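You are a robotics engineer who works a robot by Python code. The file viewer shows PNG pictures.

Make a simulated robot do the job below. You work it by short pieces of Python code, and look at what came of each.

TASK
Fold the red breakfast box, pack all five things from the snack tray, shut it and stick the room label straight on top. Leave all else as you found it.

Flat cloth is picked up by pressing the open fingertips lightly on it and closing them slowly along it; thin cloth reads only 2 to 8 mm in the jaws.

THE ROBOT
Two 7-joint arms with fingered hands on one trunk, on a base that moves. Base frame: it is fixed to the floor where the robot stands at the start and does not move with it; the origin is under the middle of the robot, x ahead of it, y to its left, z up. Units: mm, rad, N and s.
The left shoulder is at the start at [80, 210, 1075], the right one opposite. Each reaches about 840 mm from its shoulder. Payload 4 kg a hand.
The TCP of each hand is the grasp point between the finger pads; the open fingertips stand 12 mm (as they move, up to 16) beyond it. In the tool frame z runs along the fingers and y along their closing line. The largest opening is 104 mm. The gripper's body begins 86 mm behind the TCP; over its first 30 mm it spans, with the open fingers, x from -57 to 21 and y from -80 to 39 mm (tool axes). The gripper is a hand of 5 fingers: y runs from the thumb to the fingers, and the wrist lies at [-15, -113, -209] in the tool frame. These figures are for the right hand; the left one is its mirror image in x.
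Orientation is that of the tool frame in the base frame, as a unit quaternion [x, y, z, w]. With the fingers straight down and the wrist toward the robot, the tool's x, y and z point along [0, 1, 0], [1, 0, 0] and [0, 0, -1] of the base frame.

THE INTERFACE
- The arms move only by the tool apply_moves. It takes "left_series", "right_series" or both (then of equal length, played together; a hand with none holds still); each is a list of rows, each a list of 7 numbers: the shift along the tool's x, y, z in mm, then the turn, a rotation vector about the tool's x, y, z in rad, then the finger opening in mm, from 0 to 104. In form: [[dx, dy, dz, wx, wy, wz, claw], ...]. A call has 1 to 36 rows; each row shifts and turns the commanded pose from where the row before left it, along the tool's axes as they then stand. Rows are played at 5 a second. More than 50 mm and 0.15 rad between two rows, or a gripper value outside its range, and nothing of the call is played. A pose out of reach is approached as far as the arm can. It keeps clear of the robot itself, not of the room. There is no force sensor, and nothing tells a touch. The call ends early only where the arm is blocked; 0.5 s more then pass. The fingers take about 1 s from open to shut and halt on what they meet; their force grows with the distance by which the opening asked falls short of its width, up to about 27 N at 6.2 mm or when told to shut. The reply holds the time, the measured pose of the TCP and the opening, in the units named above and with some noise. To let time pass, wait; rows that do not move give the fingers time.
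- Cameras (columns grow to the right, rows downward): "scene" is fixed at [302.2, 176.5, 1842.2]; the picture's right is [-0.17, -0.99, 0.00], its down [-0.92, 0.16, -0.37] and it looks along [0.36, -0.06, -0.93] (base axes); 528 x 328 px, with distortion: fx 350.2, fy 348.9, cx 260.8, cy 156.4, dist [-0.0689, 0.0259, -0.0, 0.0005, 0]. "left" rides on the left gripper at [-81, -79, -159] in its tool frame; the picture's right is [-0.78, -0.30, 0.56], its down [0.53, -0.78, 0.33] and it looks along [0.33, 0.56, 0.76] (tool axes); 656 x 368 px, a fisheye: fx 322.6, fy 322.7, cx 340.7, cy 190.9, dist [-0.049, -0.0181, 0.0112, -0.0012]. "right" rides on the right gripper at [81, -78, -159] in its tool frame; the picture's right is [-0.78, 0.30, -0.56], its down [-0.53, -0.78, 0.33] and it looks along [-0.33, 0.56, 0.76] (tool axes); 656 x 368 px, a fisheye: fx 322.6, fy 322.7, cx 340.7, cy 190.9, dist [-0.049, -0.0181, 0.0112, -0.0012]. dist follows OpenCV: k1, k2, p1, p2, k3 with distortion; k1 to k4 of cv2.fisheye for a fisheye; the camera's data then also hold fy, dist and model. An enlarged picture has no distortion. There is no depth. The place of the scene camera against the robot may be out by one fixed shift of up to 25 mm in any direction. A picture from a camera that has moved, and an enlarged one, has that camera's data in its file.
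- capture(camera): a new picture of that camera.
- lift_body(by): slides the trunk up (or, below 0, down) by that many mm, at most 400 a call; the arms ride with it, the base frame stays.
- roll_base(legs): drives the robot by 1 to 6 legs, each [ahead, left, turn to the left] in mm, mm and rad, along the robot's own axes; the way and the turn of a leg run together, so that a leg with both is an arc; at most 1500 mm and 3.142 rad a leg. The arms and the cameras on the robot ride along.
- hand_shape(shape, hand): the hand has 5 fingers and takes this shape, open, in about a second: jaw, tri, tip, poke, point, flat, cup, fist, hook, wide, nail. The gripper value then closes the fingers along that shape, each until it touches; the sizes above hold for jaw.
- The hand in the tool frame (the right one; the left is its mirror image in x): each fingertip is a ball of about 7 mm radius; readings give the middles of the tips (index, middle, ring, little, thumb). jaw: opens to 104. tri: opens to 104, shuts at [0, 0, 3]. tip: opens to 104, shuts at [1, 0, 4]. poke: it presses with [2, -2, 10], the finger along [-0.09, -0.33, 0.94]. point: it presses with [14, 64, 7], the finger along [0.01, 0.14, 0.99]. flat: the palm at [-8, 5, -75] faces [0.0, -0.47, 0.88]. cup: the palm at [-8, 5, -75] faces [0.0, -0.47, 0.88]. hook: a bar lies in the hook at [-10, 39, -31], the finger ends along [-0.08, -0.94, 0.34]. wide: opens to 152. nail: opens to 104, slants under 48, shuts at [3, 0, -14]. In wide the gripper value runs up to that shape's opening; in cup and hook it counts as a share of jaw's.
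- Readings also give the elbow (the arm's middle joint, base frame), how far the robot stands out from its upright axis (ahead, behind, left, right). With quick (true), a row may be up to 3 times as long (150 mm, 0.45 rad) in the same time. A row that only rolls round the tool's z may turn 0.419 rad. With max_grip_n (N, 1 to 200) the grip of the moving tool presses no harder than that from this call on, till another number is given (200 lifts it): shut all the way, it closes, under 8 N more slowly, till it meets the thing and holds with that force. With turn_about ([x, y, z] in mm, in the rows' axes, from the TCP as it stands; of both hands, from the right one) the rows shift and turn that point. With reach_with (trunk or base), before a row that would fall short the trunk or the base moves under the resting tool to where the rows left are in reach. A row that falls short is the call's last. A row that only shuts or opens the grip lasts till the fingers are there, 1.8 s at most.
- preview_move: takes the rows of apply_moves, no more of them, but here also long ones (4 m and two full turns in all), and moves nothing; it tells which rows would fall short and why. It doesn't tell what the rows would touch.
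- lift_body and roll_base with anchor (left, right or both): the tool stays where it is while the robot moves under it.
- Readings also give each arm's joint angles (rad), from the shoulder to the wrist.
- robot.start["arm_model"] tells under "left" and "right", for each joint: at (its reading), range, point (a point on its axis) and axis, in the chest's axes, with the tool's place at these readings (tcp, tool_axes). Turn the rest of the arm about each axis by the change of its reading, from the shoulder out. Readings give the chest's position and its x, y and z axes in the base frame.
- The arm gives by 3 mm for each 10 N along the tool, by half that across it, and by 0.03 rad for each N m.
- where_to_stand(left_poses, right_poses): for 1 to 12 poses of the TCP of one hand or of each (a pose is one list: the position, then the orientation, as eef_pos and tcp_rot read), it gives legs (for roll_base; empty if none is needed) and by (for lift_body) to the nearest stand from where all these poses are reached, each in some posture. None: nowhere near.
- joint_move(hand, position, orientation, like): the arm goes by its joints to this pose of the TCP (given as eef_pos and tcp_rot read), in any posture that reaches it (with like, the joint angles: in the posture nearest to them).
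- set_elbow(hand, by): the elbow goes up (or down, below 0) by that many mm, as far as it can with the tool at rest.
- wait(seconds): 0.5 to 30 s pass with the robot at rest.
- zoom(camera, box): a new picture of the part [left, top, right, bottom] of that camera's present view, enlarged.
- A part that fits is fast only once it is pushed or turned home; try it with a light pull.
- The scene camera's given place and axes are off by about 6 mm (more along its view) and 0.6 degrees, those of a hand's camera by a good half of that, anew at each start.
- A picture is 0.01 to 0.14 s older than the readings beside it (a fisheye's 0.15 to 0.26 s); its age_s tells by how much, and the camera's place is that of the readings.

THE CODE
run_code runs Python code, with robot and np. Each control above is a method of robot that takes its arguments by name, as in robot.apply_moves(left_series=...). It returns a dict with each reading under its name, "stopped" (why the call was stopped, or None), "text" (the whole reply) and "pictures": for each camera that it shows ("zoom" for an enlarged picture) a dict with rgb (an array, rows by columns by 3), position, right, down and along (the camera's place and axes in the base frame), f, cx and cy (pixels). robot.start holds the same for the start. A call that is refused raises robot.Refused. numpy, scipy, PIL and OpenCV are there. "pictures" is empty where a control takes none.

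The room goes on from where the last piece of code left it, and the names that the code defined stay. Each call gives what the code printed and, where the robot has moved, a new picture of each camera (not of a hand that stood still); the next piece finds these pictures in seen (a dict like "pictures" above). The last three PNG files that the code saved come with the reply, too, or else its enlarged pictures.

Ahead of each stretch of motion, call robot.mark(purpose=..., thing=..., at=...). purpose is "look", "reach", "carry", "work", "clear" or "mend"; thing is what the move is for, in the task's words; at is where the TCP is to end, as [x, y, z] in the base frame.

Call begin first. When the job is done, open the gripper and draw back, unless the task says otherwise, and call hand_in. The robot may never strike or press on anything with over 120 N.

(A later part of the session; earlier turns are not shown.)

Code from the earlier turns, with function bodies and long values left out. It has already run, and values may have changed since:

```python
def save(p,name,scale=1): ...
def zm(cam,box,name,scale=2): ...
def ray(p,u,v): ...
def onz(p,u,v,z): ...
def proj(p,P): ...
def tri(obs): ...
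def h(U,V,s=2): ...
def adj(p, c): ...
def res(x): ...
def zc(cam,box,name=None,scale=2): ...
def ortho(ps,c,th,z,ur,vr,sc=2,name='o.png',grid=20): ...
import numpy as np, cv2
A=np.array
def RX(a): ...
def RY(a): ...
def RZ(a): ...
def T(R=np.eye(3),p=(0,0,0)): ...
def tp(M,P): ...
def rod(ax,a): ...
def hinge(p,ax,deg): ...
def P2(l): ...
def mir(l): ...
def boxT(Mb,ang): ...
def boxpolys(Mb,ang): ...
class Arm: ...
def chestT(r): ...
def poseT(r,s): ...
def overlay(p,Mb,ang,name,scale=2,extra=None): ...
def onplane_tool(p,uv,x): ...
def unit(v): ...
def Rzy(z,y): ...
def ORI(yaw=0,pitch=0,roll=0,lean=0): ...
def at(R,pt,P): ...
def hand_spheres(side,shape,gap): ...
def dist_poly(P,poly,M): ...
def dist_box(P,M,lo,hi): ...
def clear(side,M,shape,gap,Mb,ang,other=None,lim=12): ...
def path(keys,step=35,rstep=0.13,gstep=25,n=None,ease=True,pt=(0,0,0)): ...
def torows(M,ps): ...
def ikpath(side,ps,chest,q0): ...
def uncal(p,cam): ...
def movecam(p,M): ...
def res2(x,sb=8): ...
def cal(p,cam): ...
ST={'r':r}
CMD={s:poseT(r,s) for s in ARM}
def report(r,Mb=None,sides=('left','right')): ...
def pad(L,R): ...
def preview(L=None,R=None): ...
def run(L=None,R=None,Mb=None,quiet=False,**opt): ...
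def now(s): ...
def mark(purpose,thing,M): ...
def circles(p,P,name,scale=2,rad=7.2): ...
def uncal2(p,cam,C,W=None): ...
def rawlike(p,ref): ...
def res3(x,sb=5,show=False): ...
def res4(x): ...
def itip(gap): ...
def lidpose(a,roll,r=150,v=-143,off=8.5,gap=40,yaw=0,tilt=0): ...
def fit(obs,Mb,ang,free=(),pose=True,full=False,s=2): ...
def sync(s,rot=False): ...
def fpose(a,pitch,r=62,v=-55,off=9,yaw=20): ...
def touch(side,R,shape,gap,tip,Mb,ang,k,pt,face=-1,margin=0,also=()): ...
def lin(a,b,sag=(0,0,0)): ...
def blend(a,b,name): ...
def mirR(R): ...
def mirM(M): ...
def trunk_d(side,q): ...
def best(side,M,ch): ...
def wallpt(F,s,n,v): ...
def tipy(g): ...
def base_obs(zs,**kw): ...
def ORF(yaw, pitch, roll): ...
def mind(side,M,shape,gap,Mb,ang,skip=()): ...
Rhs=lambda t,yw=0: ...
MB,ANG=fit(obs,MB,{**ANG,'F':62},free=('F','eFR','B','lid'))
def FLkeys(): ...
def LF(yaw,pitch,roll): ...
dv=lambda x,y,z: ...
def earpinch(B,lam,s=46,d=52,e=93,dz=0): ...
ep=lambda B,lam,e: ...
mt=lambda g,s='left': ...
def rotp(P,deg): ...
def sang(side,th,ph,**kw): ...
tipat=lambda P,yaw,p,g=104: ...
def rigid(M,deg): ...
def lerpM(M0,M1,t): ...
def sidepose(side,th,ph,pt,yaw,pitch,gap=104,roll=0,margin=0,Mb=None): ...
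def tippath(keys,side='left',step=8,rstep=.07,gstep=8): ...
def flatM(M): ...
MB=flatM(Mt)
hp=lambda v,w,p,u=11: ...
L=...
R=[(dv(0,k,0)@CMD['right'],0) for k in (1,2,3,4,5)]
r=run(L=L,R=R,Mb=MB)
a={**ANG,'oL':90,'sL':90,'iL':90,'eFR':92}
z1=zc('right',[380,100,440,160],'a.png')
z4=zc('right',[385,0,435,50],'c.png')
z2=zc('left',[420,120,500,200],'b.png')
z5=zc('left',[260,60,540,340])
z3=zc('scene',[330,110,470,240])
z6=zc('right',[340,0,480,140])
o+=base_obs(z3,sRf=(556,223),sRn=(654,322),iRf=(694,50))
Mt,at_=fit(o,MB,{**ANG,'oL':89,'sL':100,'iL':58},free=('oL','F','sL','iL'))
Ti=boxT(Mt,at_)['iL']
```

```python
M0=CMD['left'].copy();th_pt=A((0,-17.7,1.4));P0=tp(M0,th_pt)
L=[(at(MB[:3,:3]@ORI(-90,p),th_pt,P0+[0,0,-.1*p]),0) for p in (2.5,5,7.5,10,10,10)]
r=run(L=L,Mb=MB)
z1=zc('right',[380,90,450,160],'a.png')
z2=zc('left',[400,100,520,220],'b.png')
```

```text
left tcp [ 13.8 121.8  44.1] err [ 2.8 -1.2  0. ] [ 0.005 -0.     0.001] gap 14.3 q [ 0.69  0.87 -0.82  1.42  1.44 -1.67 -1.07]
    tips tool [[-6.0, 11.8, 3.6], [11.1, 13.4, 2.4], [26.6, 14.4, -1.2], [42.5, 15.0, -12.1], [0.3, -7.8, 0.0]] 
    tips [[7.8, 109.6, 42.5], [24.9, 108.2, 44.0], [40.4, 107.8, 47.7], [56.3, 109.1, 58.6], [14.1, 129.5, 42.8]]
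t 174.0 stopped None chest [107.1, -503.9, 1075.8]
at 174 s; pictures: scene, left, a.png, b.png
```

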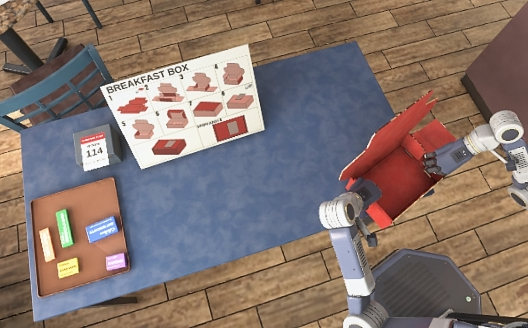

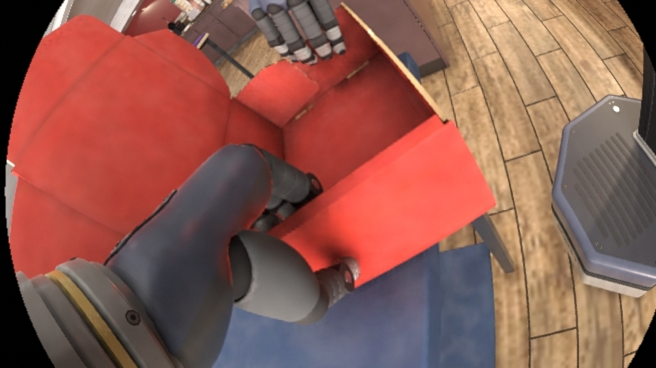

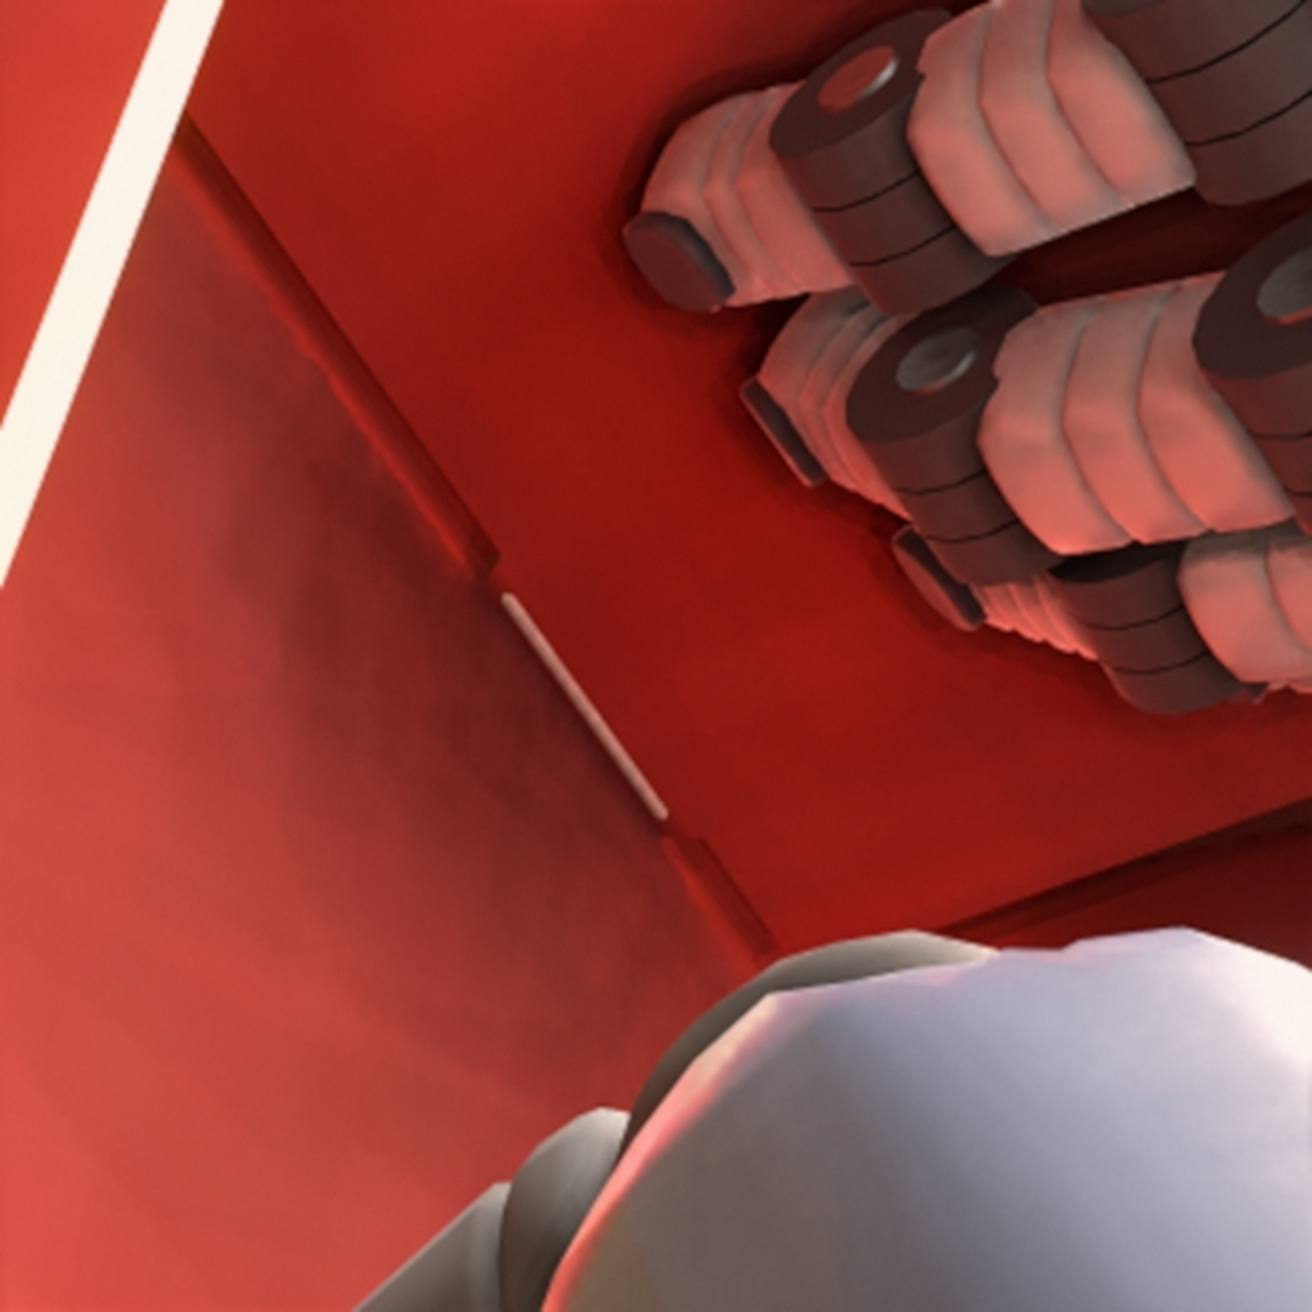

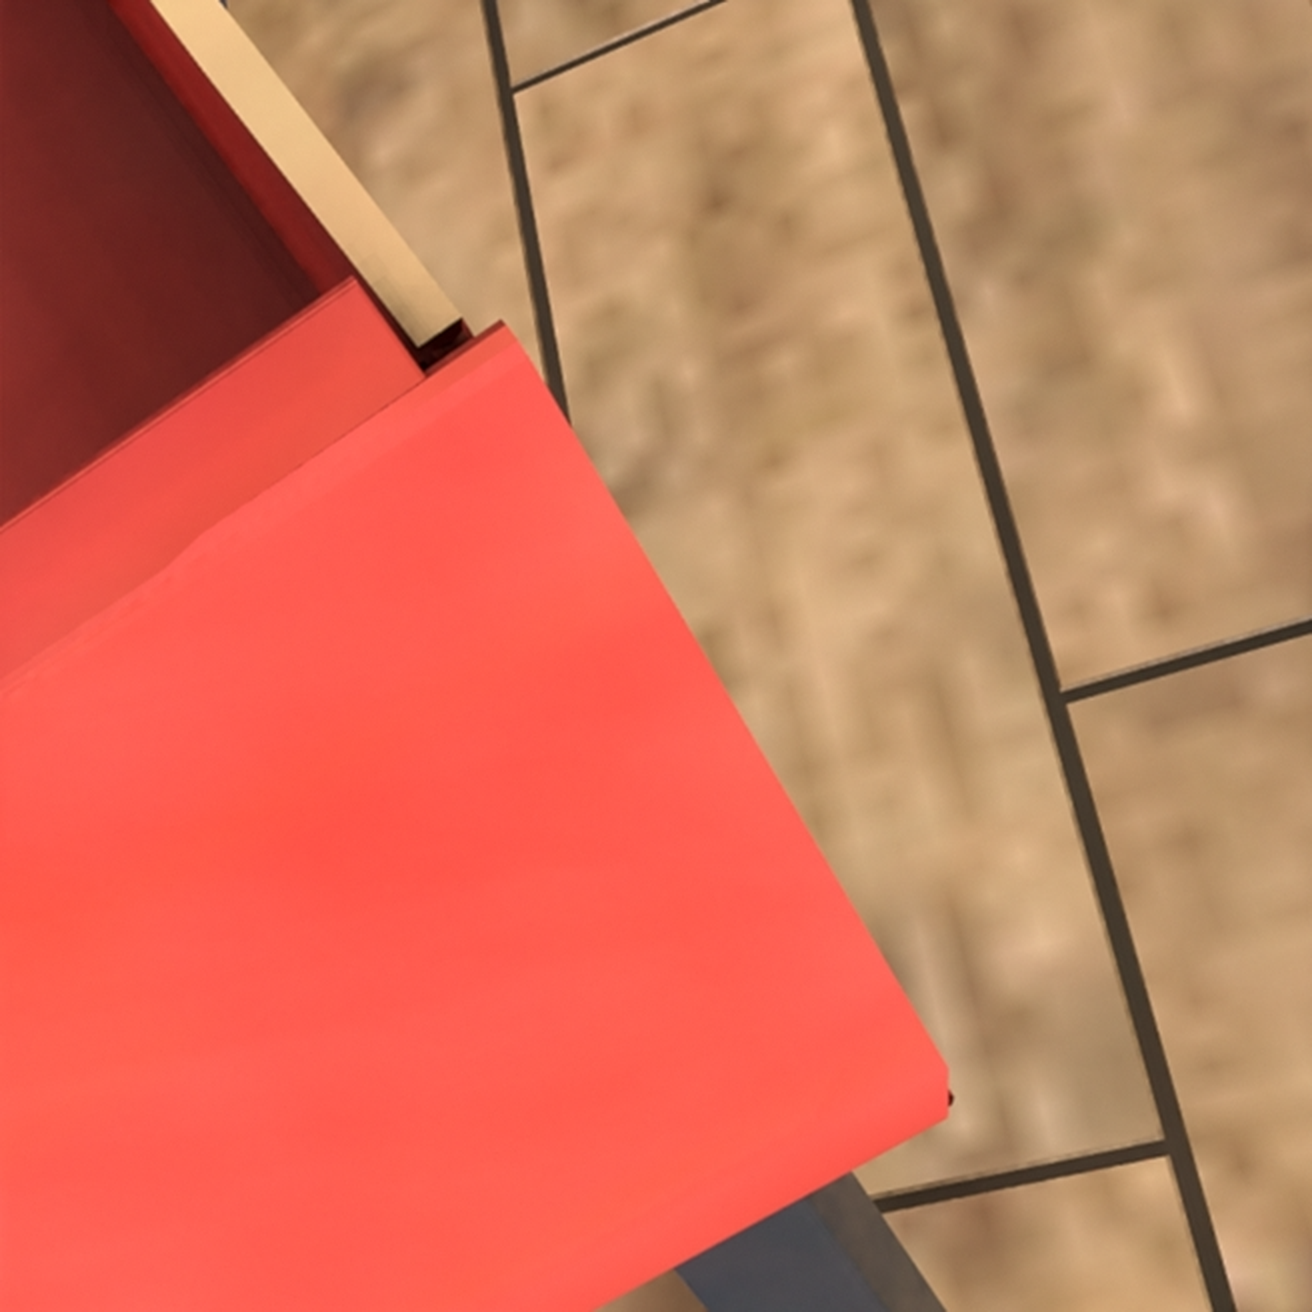

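```python
z5=zc('left',[260,20,540,320],'b.png');z6=zc('right',[340,0,480,140],'a.png')
```

```text
at 174 s; pictures: b.png, a.png
```

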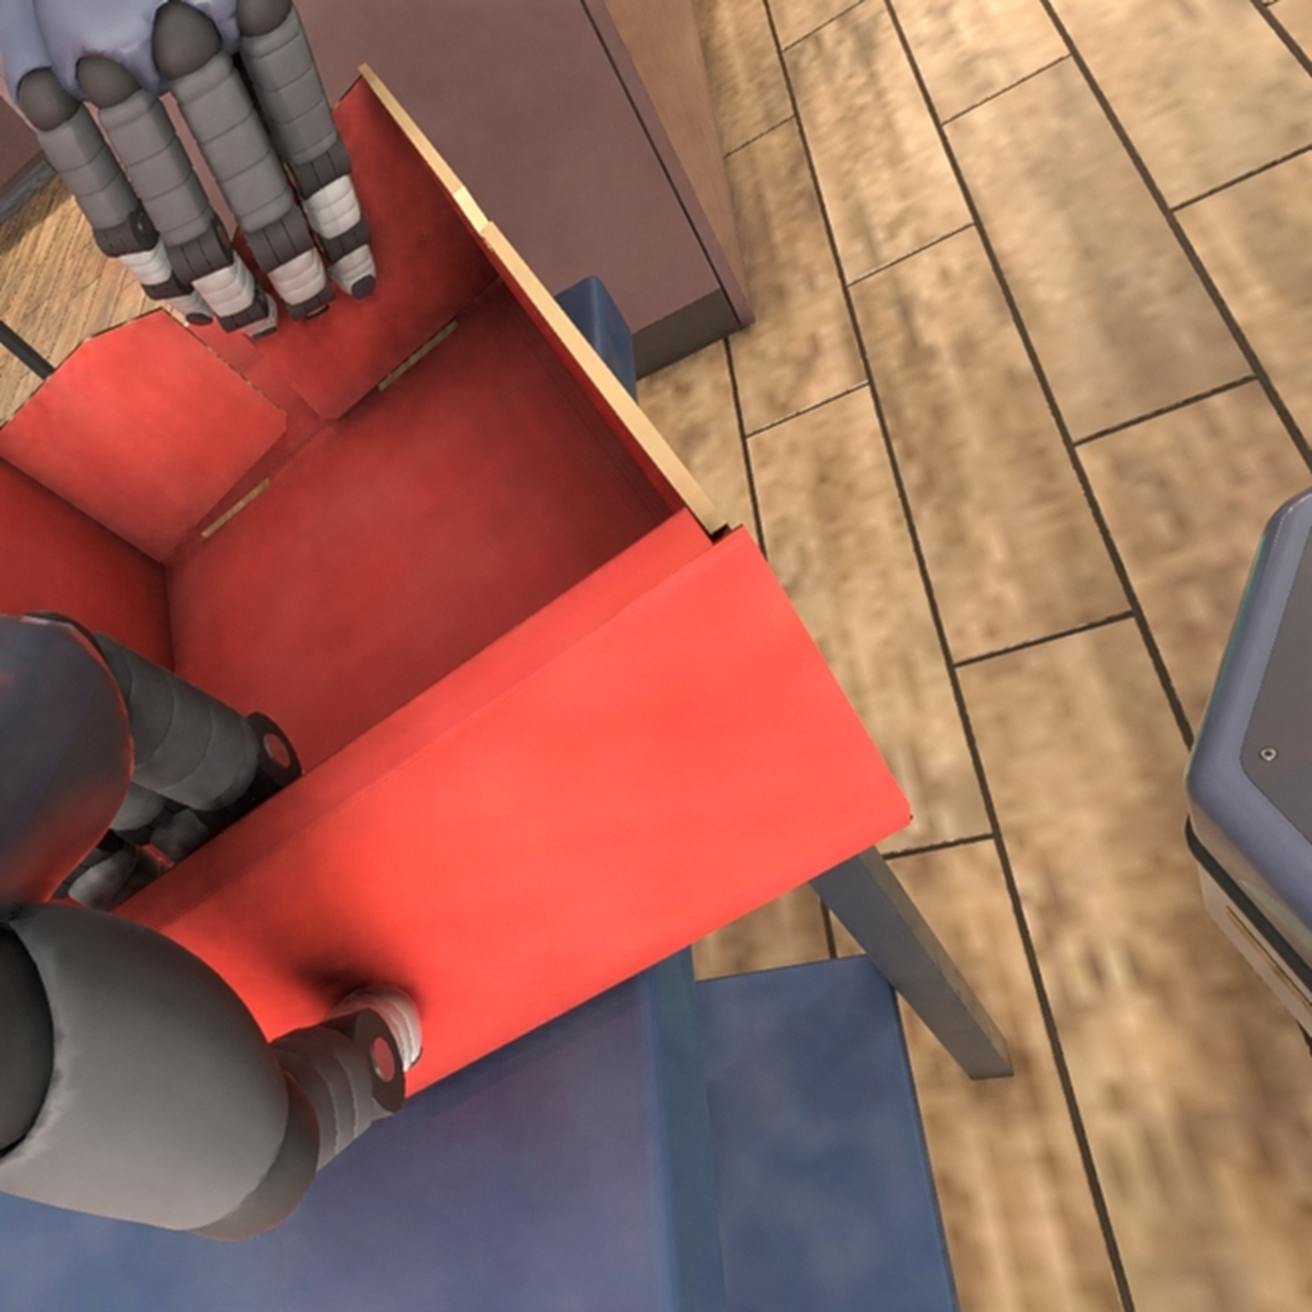

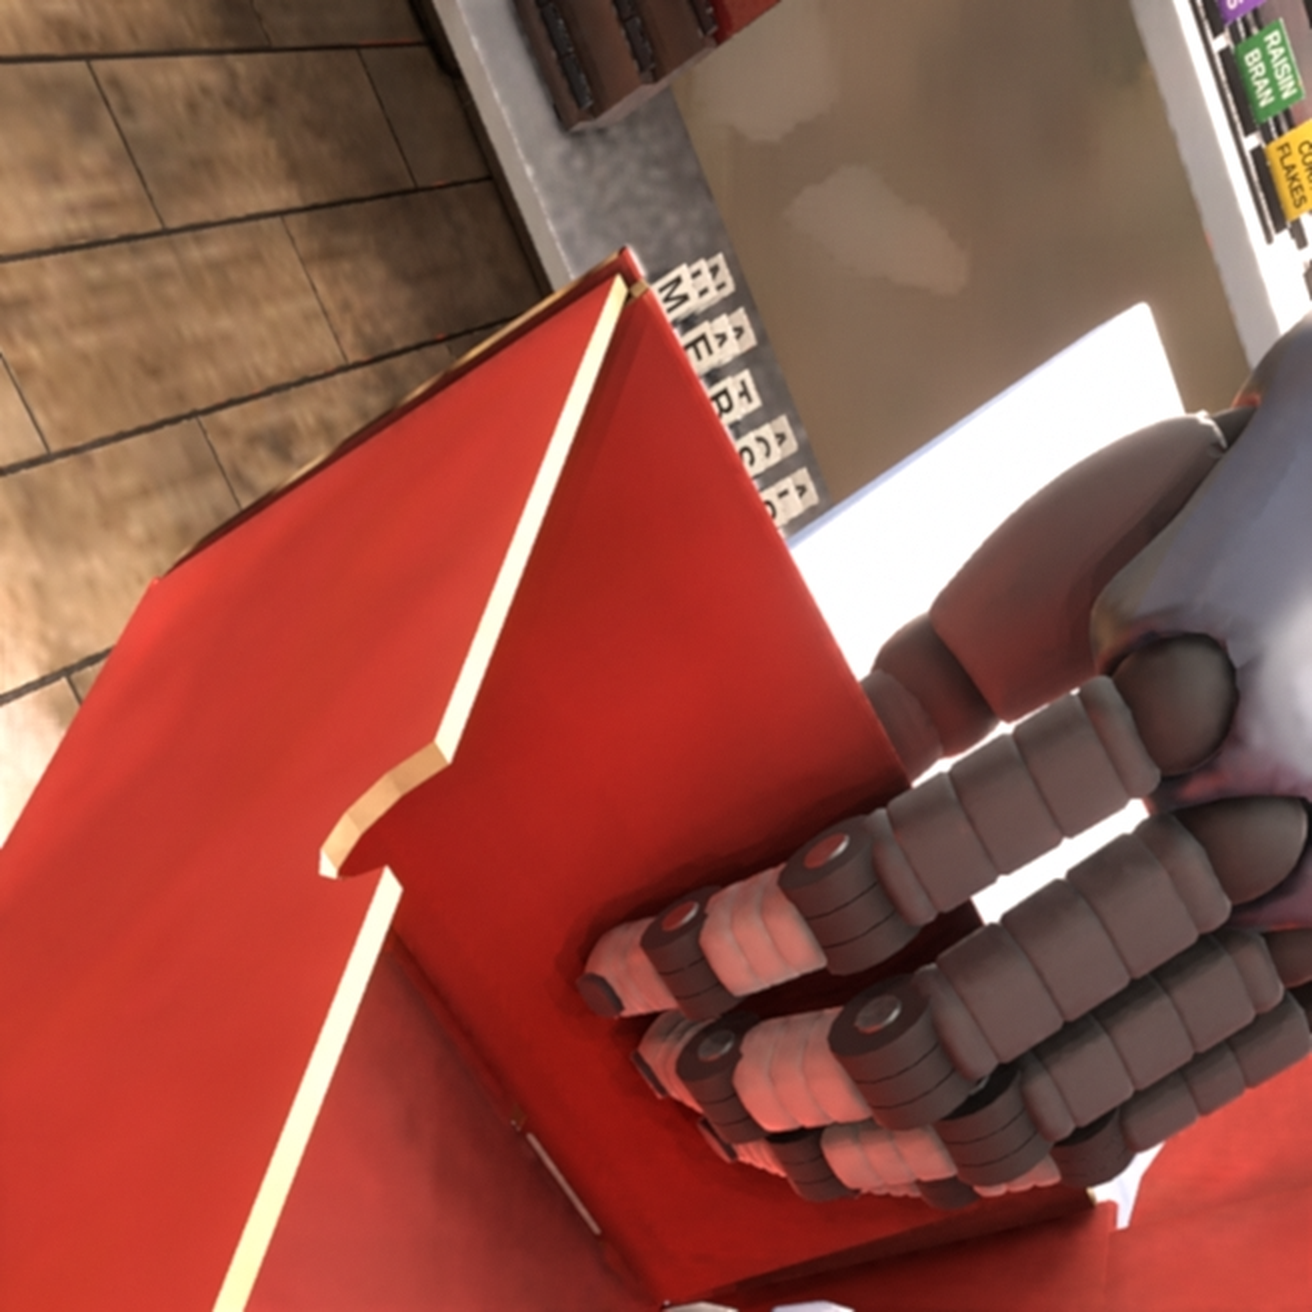

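```python
r=robot.wait(seconds=.5);ST['r']=r;report(r,MB,['left'])
z1=zc('right',[380,100,420,140],'a.png')
z4=zc('right',[385,5,425,45],'c.png')
```

```text
left tcp [ 13.5 121.5  44. ] err [ 2.5 -1.5 -0.1] [ 0.004  0.002 -0.004] gap 12.4 q [ 0.69  0.87 -0.82  1.42  1.44 -1.67 -1.07]
    tips tool [[-6.0, 11.2, 4.2], [11.0, 12.2, 1.9], [27.7, 12.8, -0.8], [42.2, 14.3, -11.9], [-0.2, -6.5, 0.8]] 
    tips [[7.5, 109.8, 41.8], [24.5, 109.1, 44.2], [41.2, 108.9, 46.9], [55.7, 109.3, 58.1], [13.3, 127.8, 42.1]]
t 174.7 stopped None chest [107.2, -504.0, 1075.8]
at 175 s; pictures: scene, a.png, c.png
```

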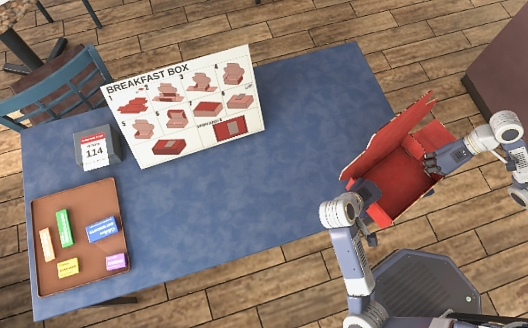

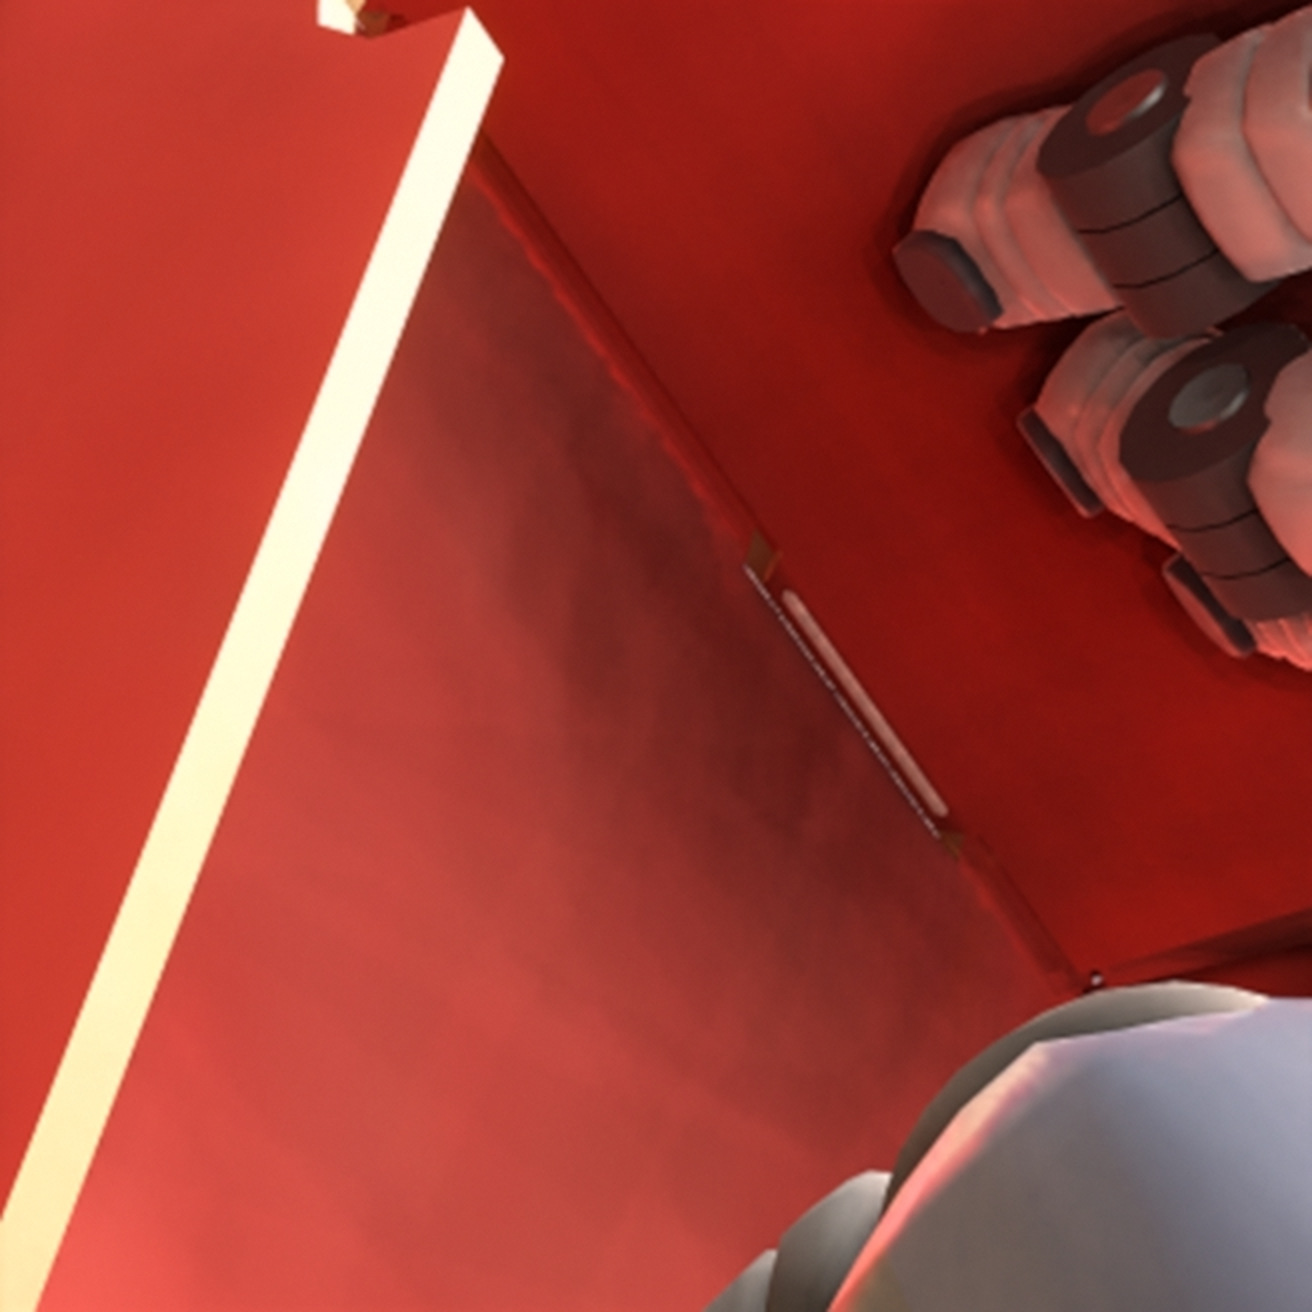

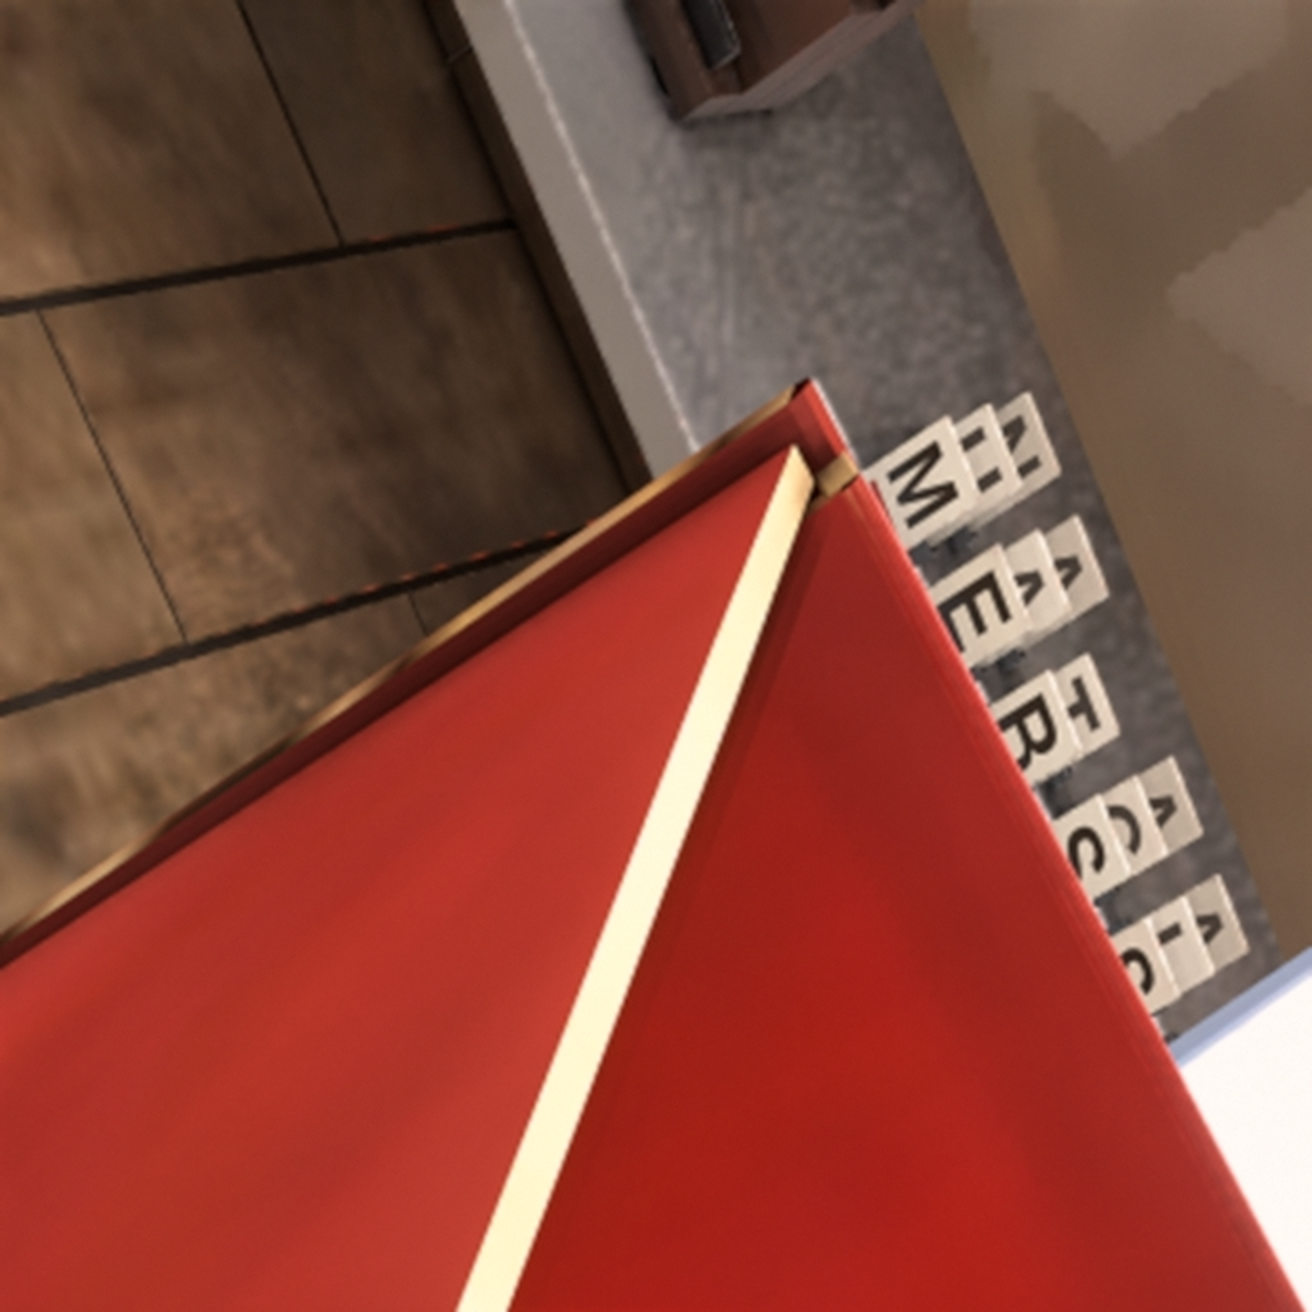

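```python
P0=CMD['left'][:3,3].copy()
L=[(T(MB[:3,:3]@ORI(-90,p),P0+[0,0,dz]),0) for p,dz in ((7,-1),(4,-2),(1,-3),(-2,-3.5),(-5,-4),(-5,-4))]
r=run(L=L,Mb=MB)
z1=zc('right',[380,100,420,140],'a.png')
z4=zc('right',[385,5,425,45],'c.png')
```

```text
left tcp [ 12.3 122.4  39.9] err [ 1.3 -0.6 -0.2] [-0.001 -0.    -0.001] gap 11.2 q [ 0.61  0.97 -0.9   1.45  1.3  -1.72 -0.93]
    tips tool [[-6.0, 11.2, 4.2], [11.2, 10.6, 2.6], [27.6, 11.7, -1.5], [42.4, 10.7, -13.1], [-0.9, -7.3, 1.3]] 
    tips [[6.3, 111.6, 34.7], [23.5, 112.0, 36.4], [39.9, 110.6, 40.4], [54.6, 110.6, 52.0], [11.4, 129.8, 39.2]]
t 176.2 stopped None chest [107.2, -504.2, 1075.9]
at 176 s; pictures: scene, left, a.png, c.png
```

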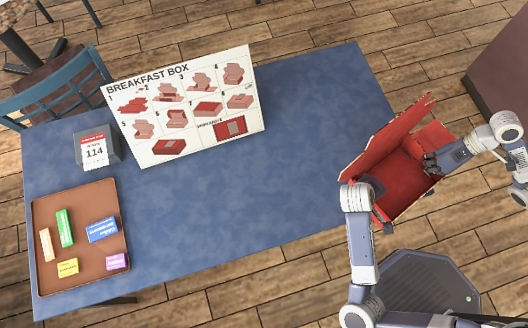

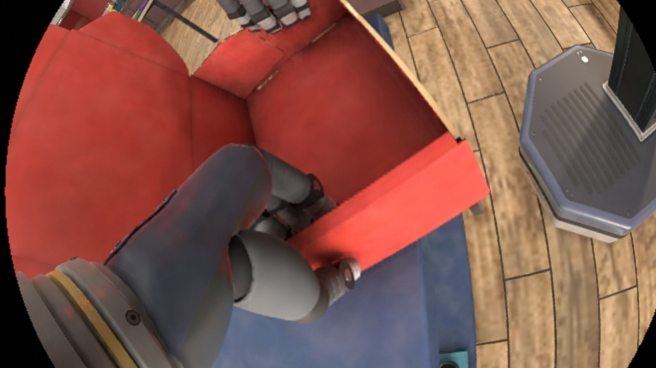

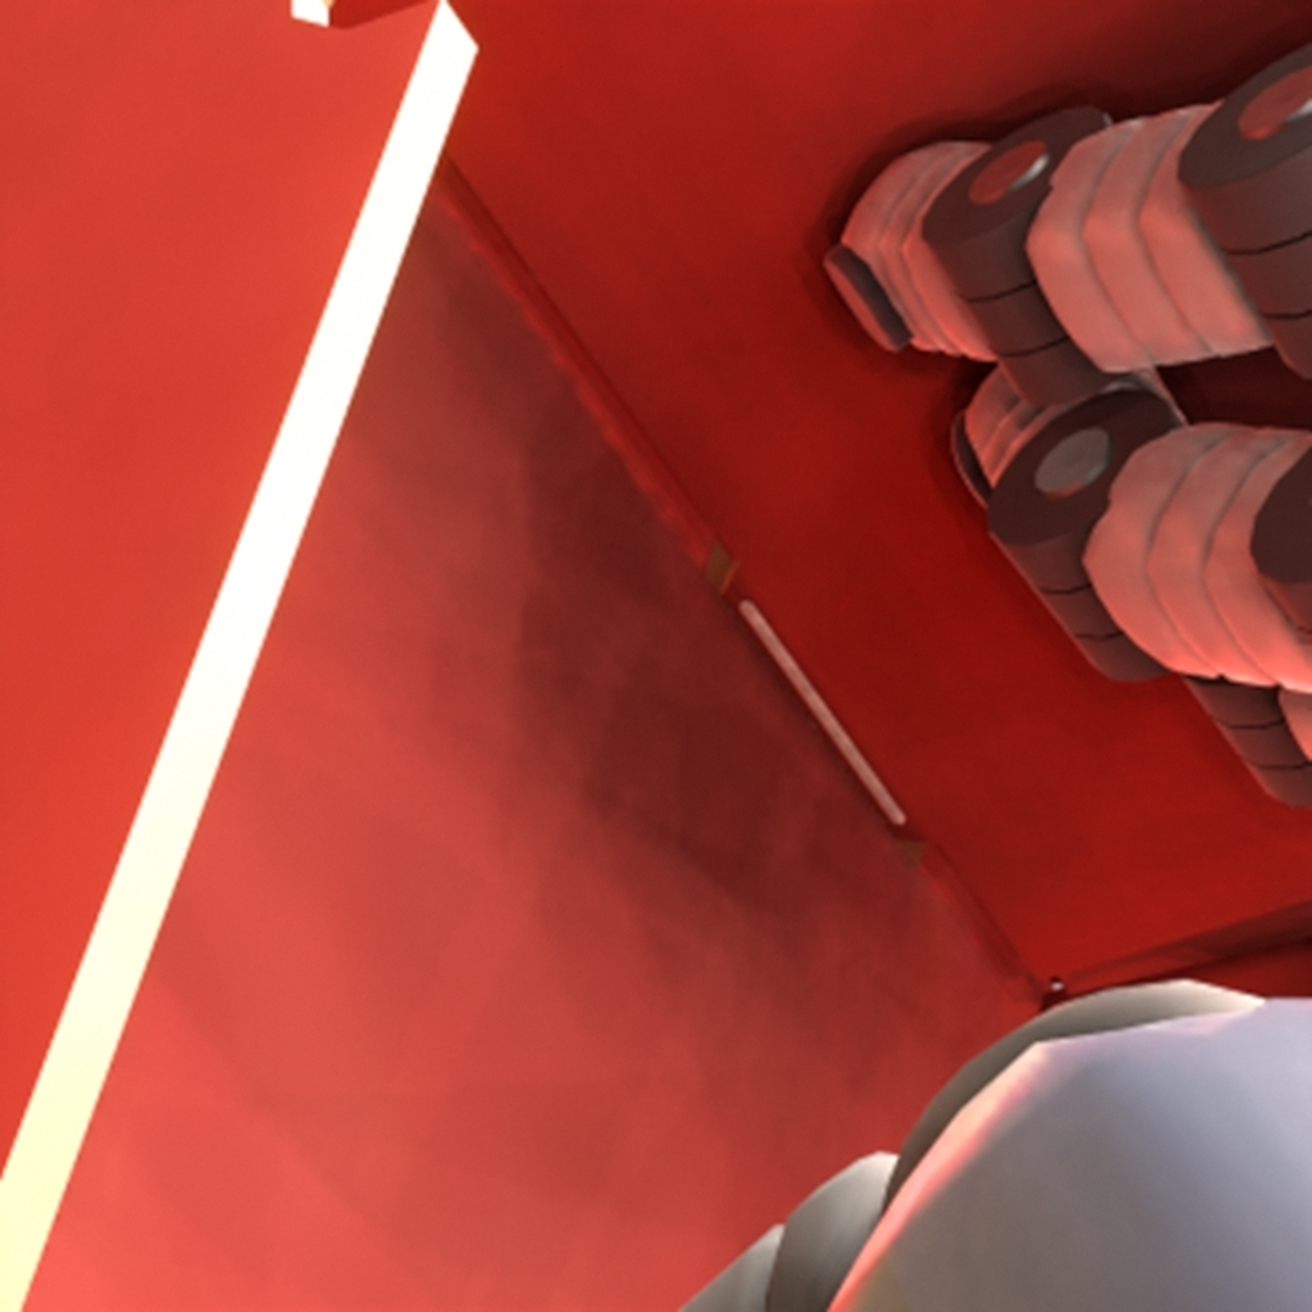

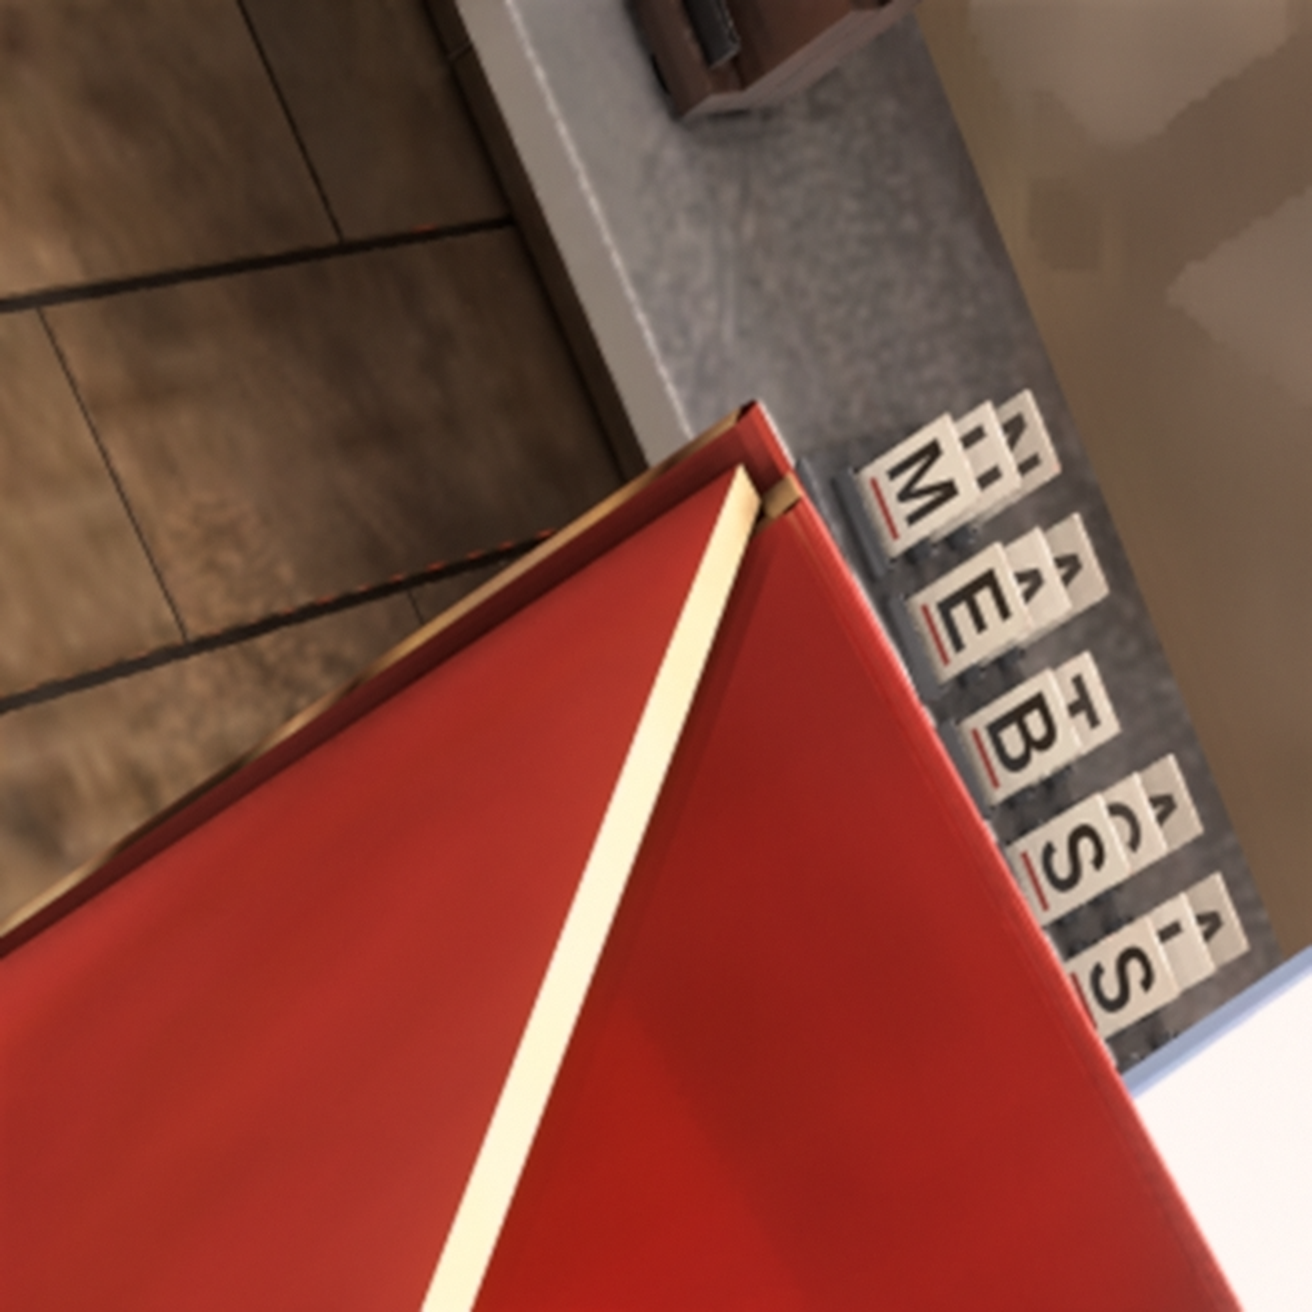

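```python
P0=CMD['left'][:3,3].copy()
L=[(T(MB[:3,:3]@ORI(-90,p),P0+[0,0,dz]),0) for p,dz in ((-6,-2),(-7,-4),(-8,-6),(-8,-8),(-8,-8))]
r=run(L=L,Mb=MB)
z1=zc('right',[380,100,420,140],'a.png')
z4=zc('right',[385,5,425,45],'c.png')
```

```text
left tcp [ 11.6 121.3  38. ] err [ 0.6 -1.7  5.9] [-0.007 -0.005 -0.001] gap 11.9 q [ 0.6   0.98 -0.92  1.45  1.26 -1.72 -0.91]
    tips tool [[-5.7, 9.7, 2.1], [11.2, 10.6, 2.6], [26.7, 12.1, -1.2], [42.4, 10.7, -13.1], [-0.9, -7.3, 1.3]] 
    tips [[5.9, 111.9, 34.6], [22.8, 111.1, 34.1], [38.3, 109.1, 37.7], [53.9, 108.9, 49.8], [10.7, 128.7, 37.7]]
t 177.3 stopped None chest [105.3, -505.3, 1075.1]
at 177 s; pictures: scene, a.png, c.png
```

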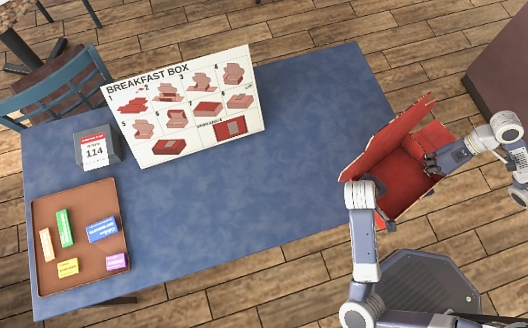

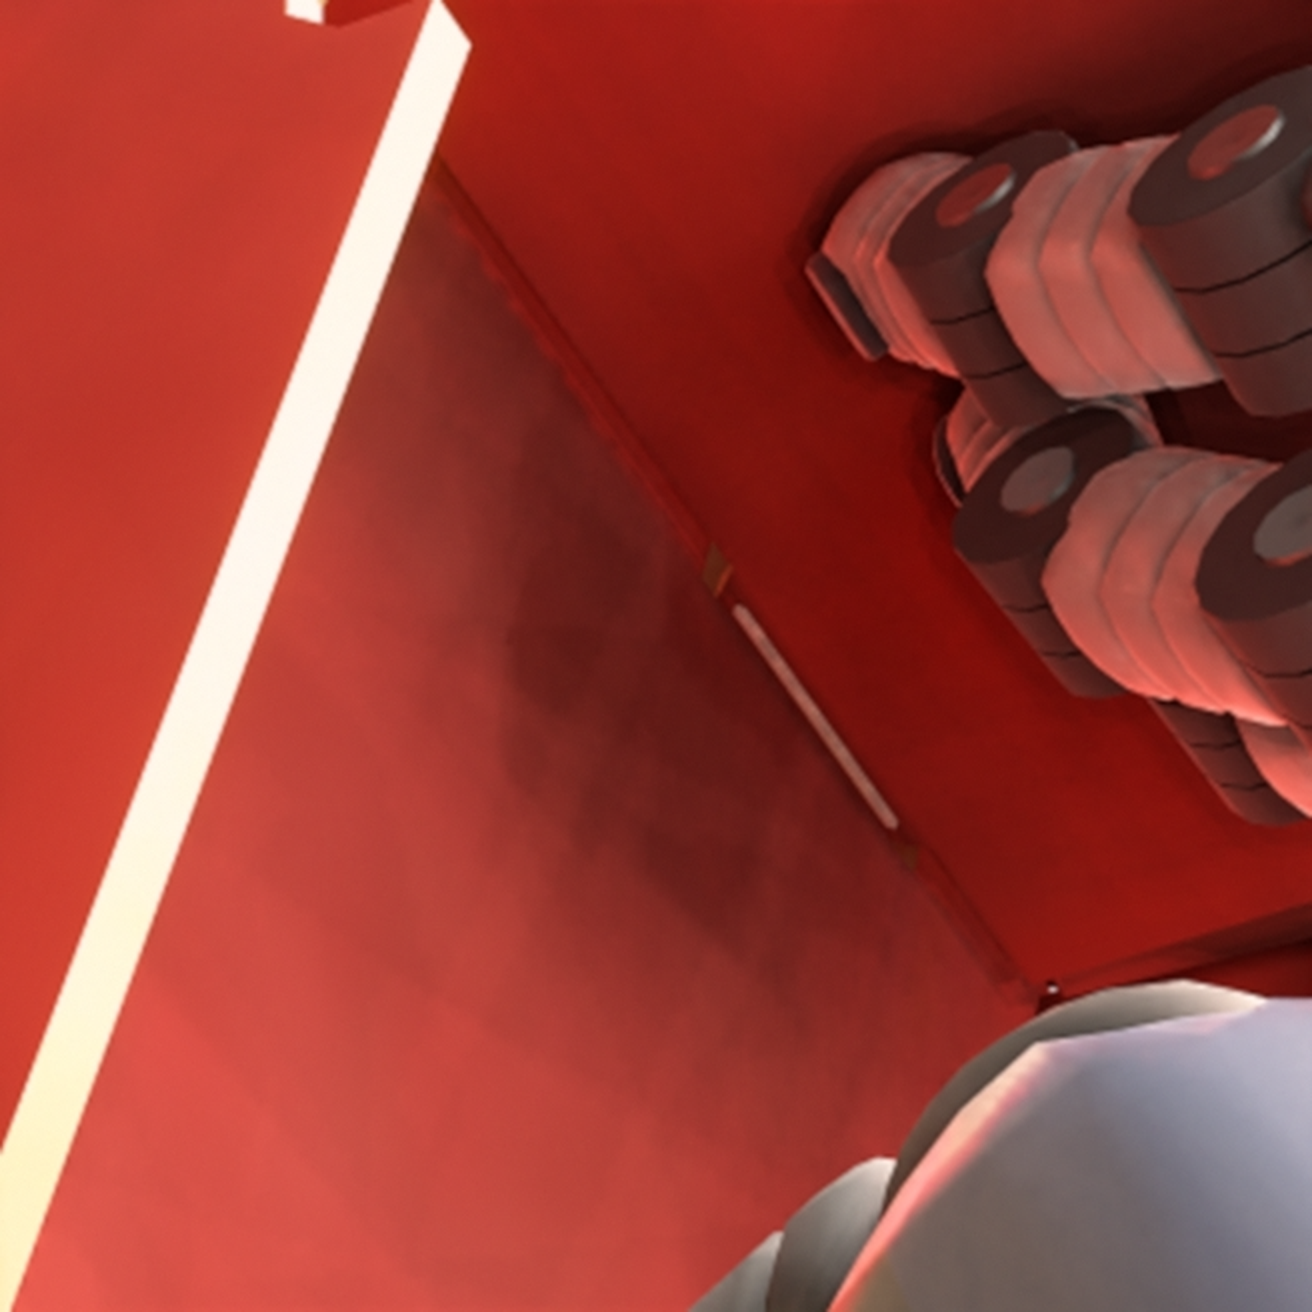

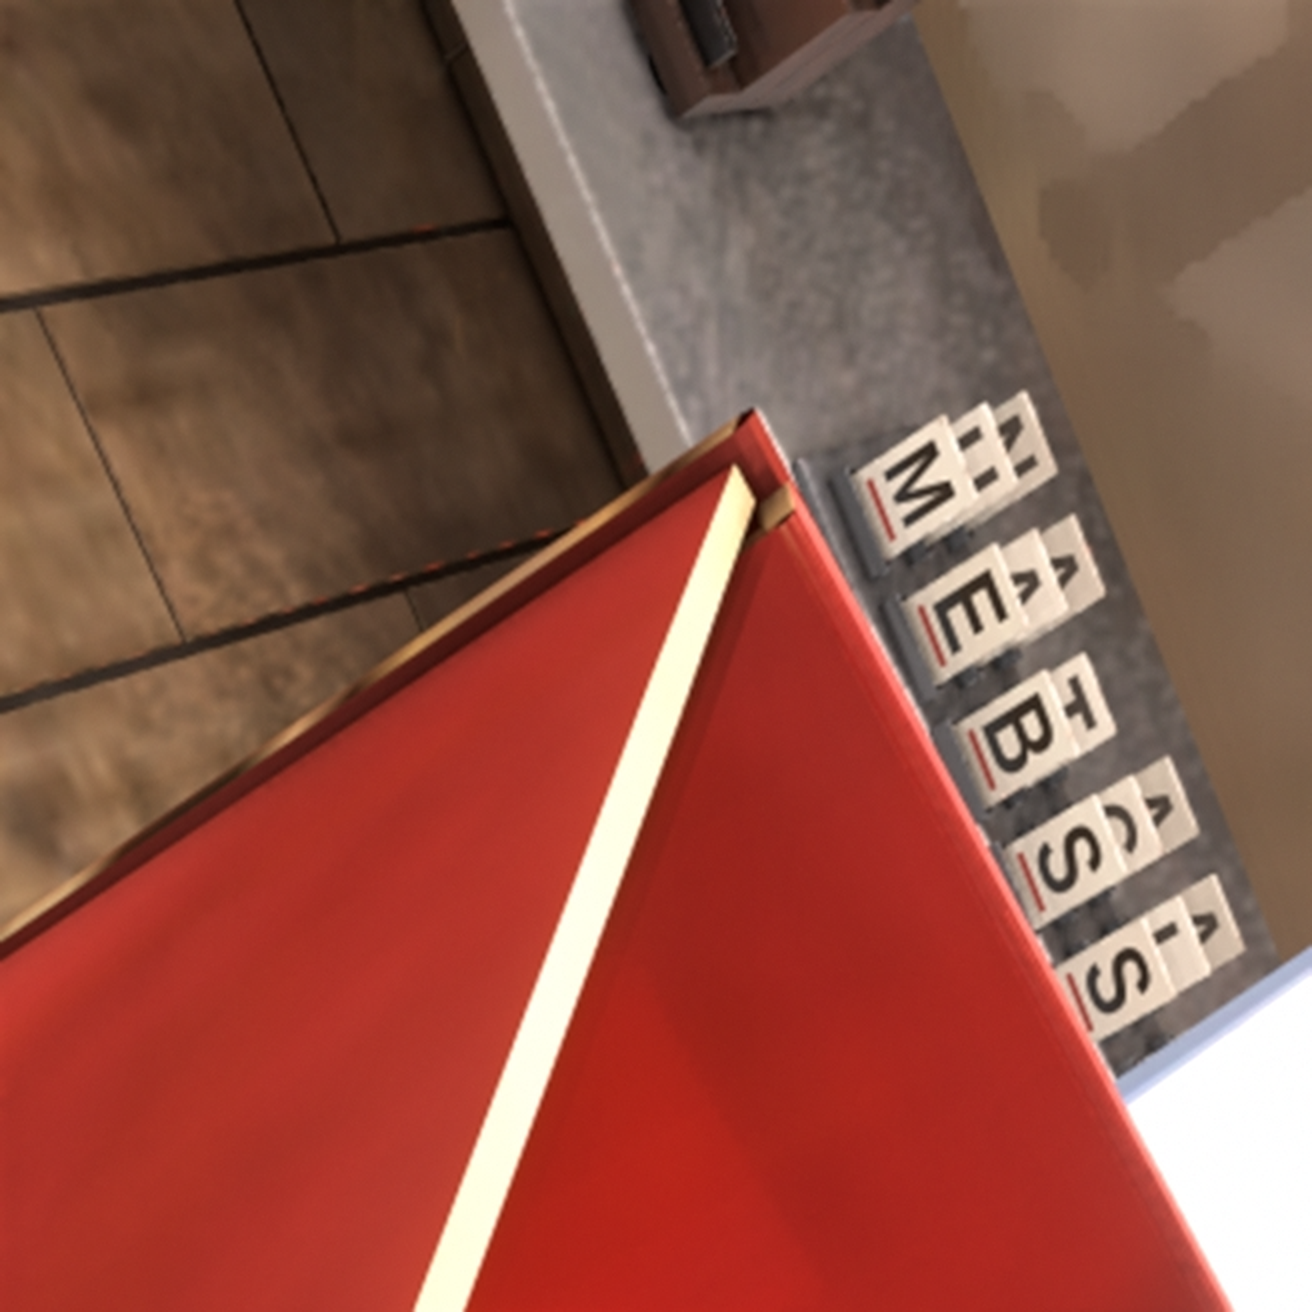

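```python
hp=lambda v,w,p,u=11: MB@T(ORI(-90,p),(u,v,w))
L=[(hp(123,w,p),0) for w,p in ((34,-6),(33,-3),(29,0),(25,3),(21,6),(17,9),(14,10),(11,10),(11,10))]
r=run(L=L,Mb=MB,max_grip_n=8)
z1=zc('right',[380,100,420,140],'a.png')
z6=zc('right',[340,0,500,160],'c.png')
```

```text
left tcp [ 12.4 120.5  15.7] err [ 1.4 -2.5  4.7] [ 0.005 -0.013 -0.005] gap 9.8 q [ 0.7   0.82 -0.85  1.4   1.41 -1.63 -1.14]
    tips tool [[-6.4, 10.4, 2.6], [10.7, 10.8, 2.6], [27.0, 13.2, -0.9], [43.6, 11.6, -11.7], [0.0, -10.0, 1.8]] 
    tips [[6.0, 109.8, 14.8], [23.1, 109.4, 15.1], [39.3, 107.5, 19.2], [55.8, 110.8, 29.7], [12.5, 130.1, 12.2]]
t 179.3 stopped None chest [105.5, -505.6, 1075.0]
at 179 s; pictures: scene, left, a.png, c.png
```

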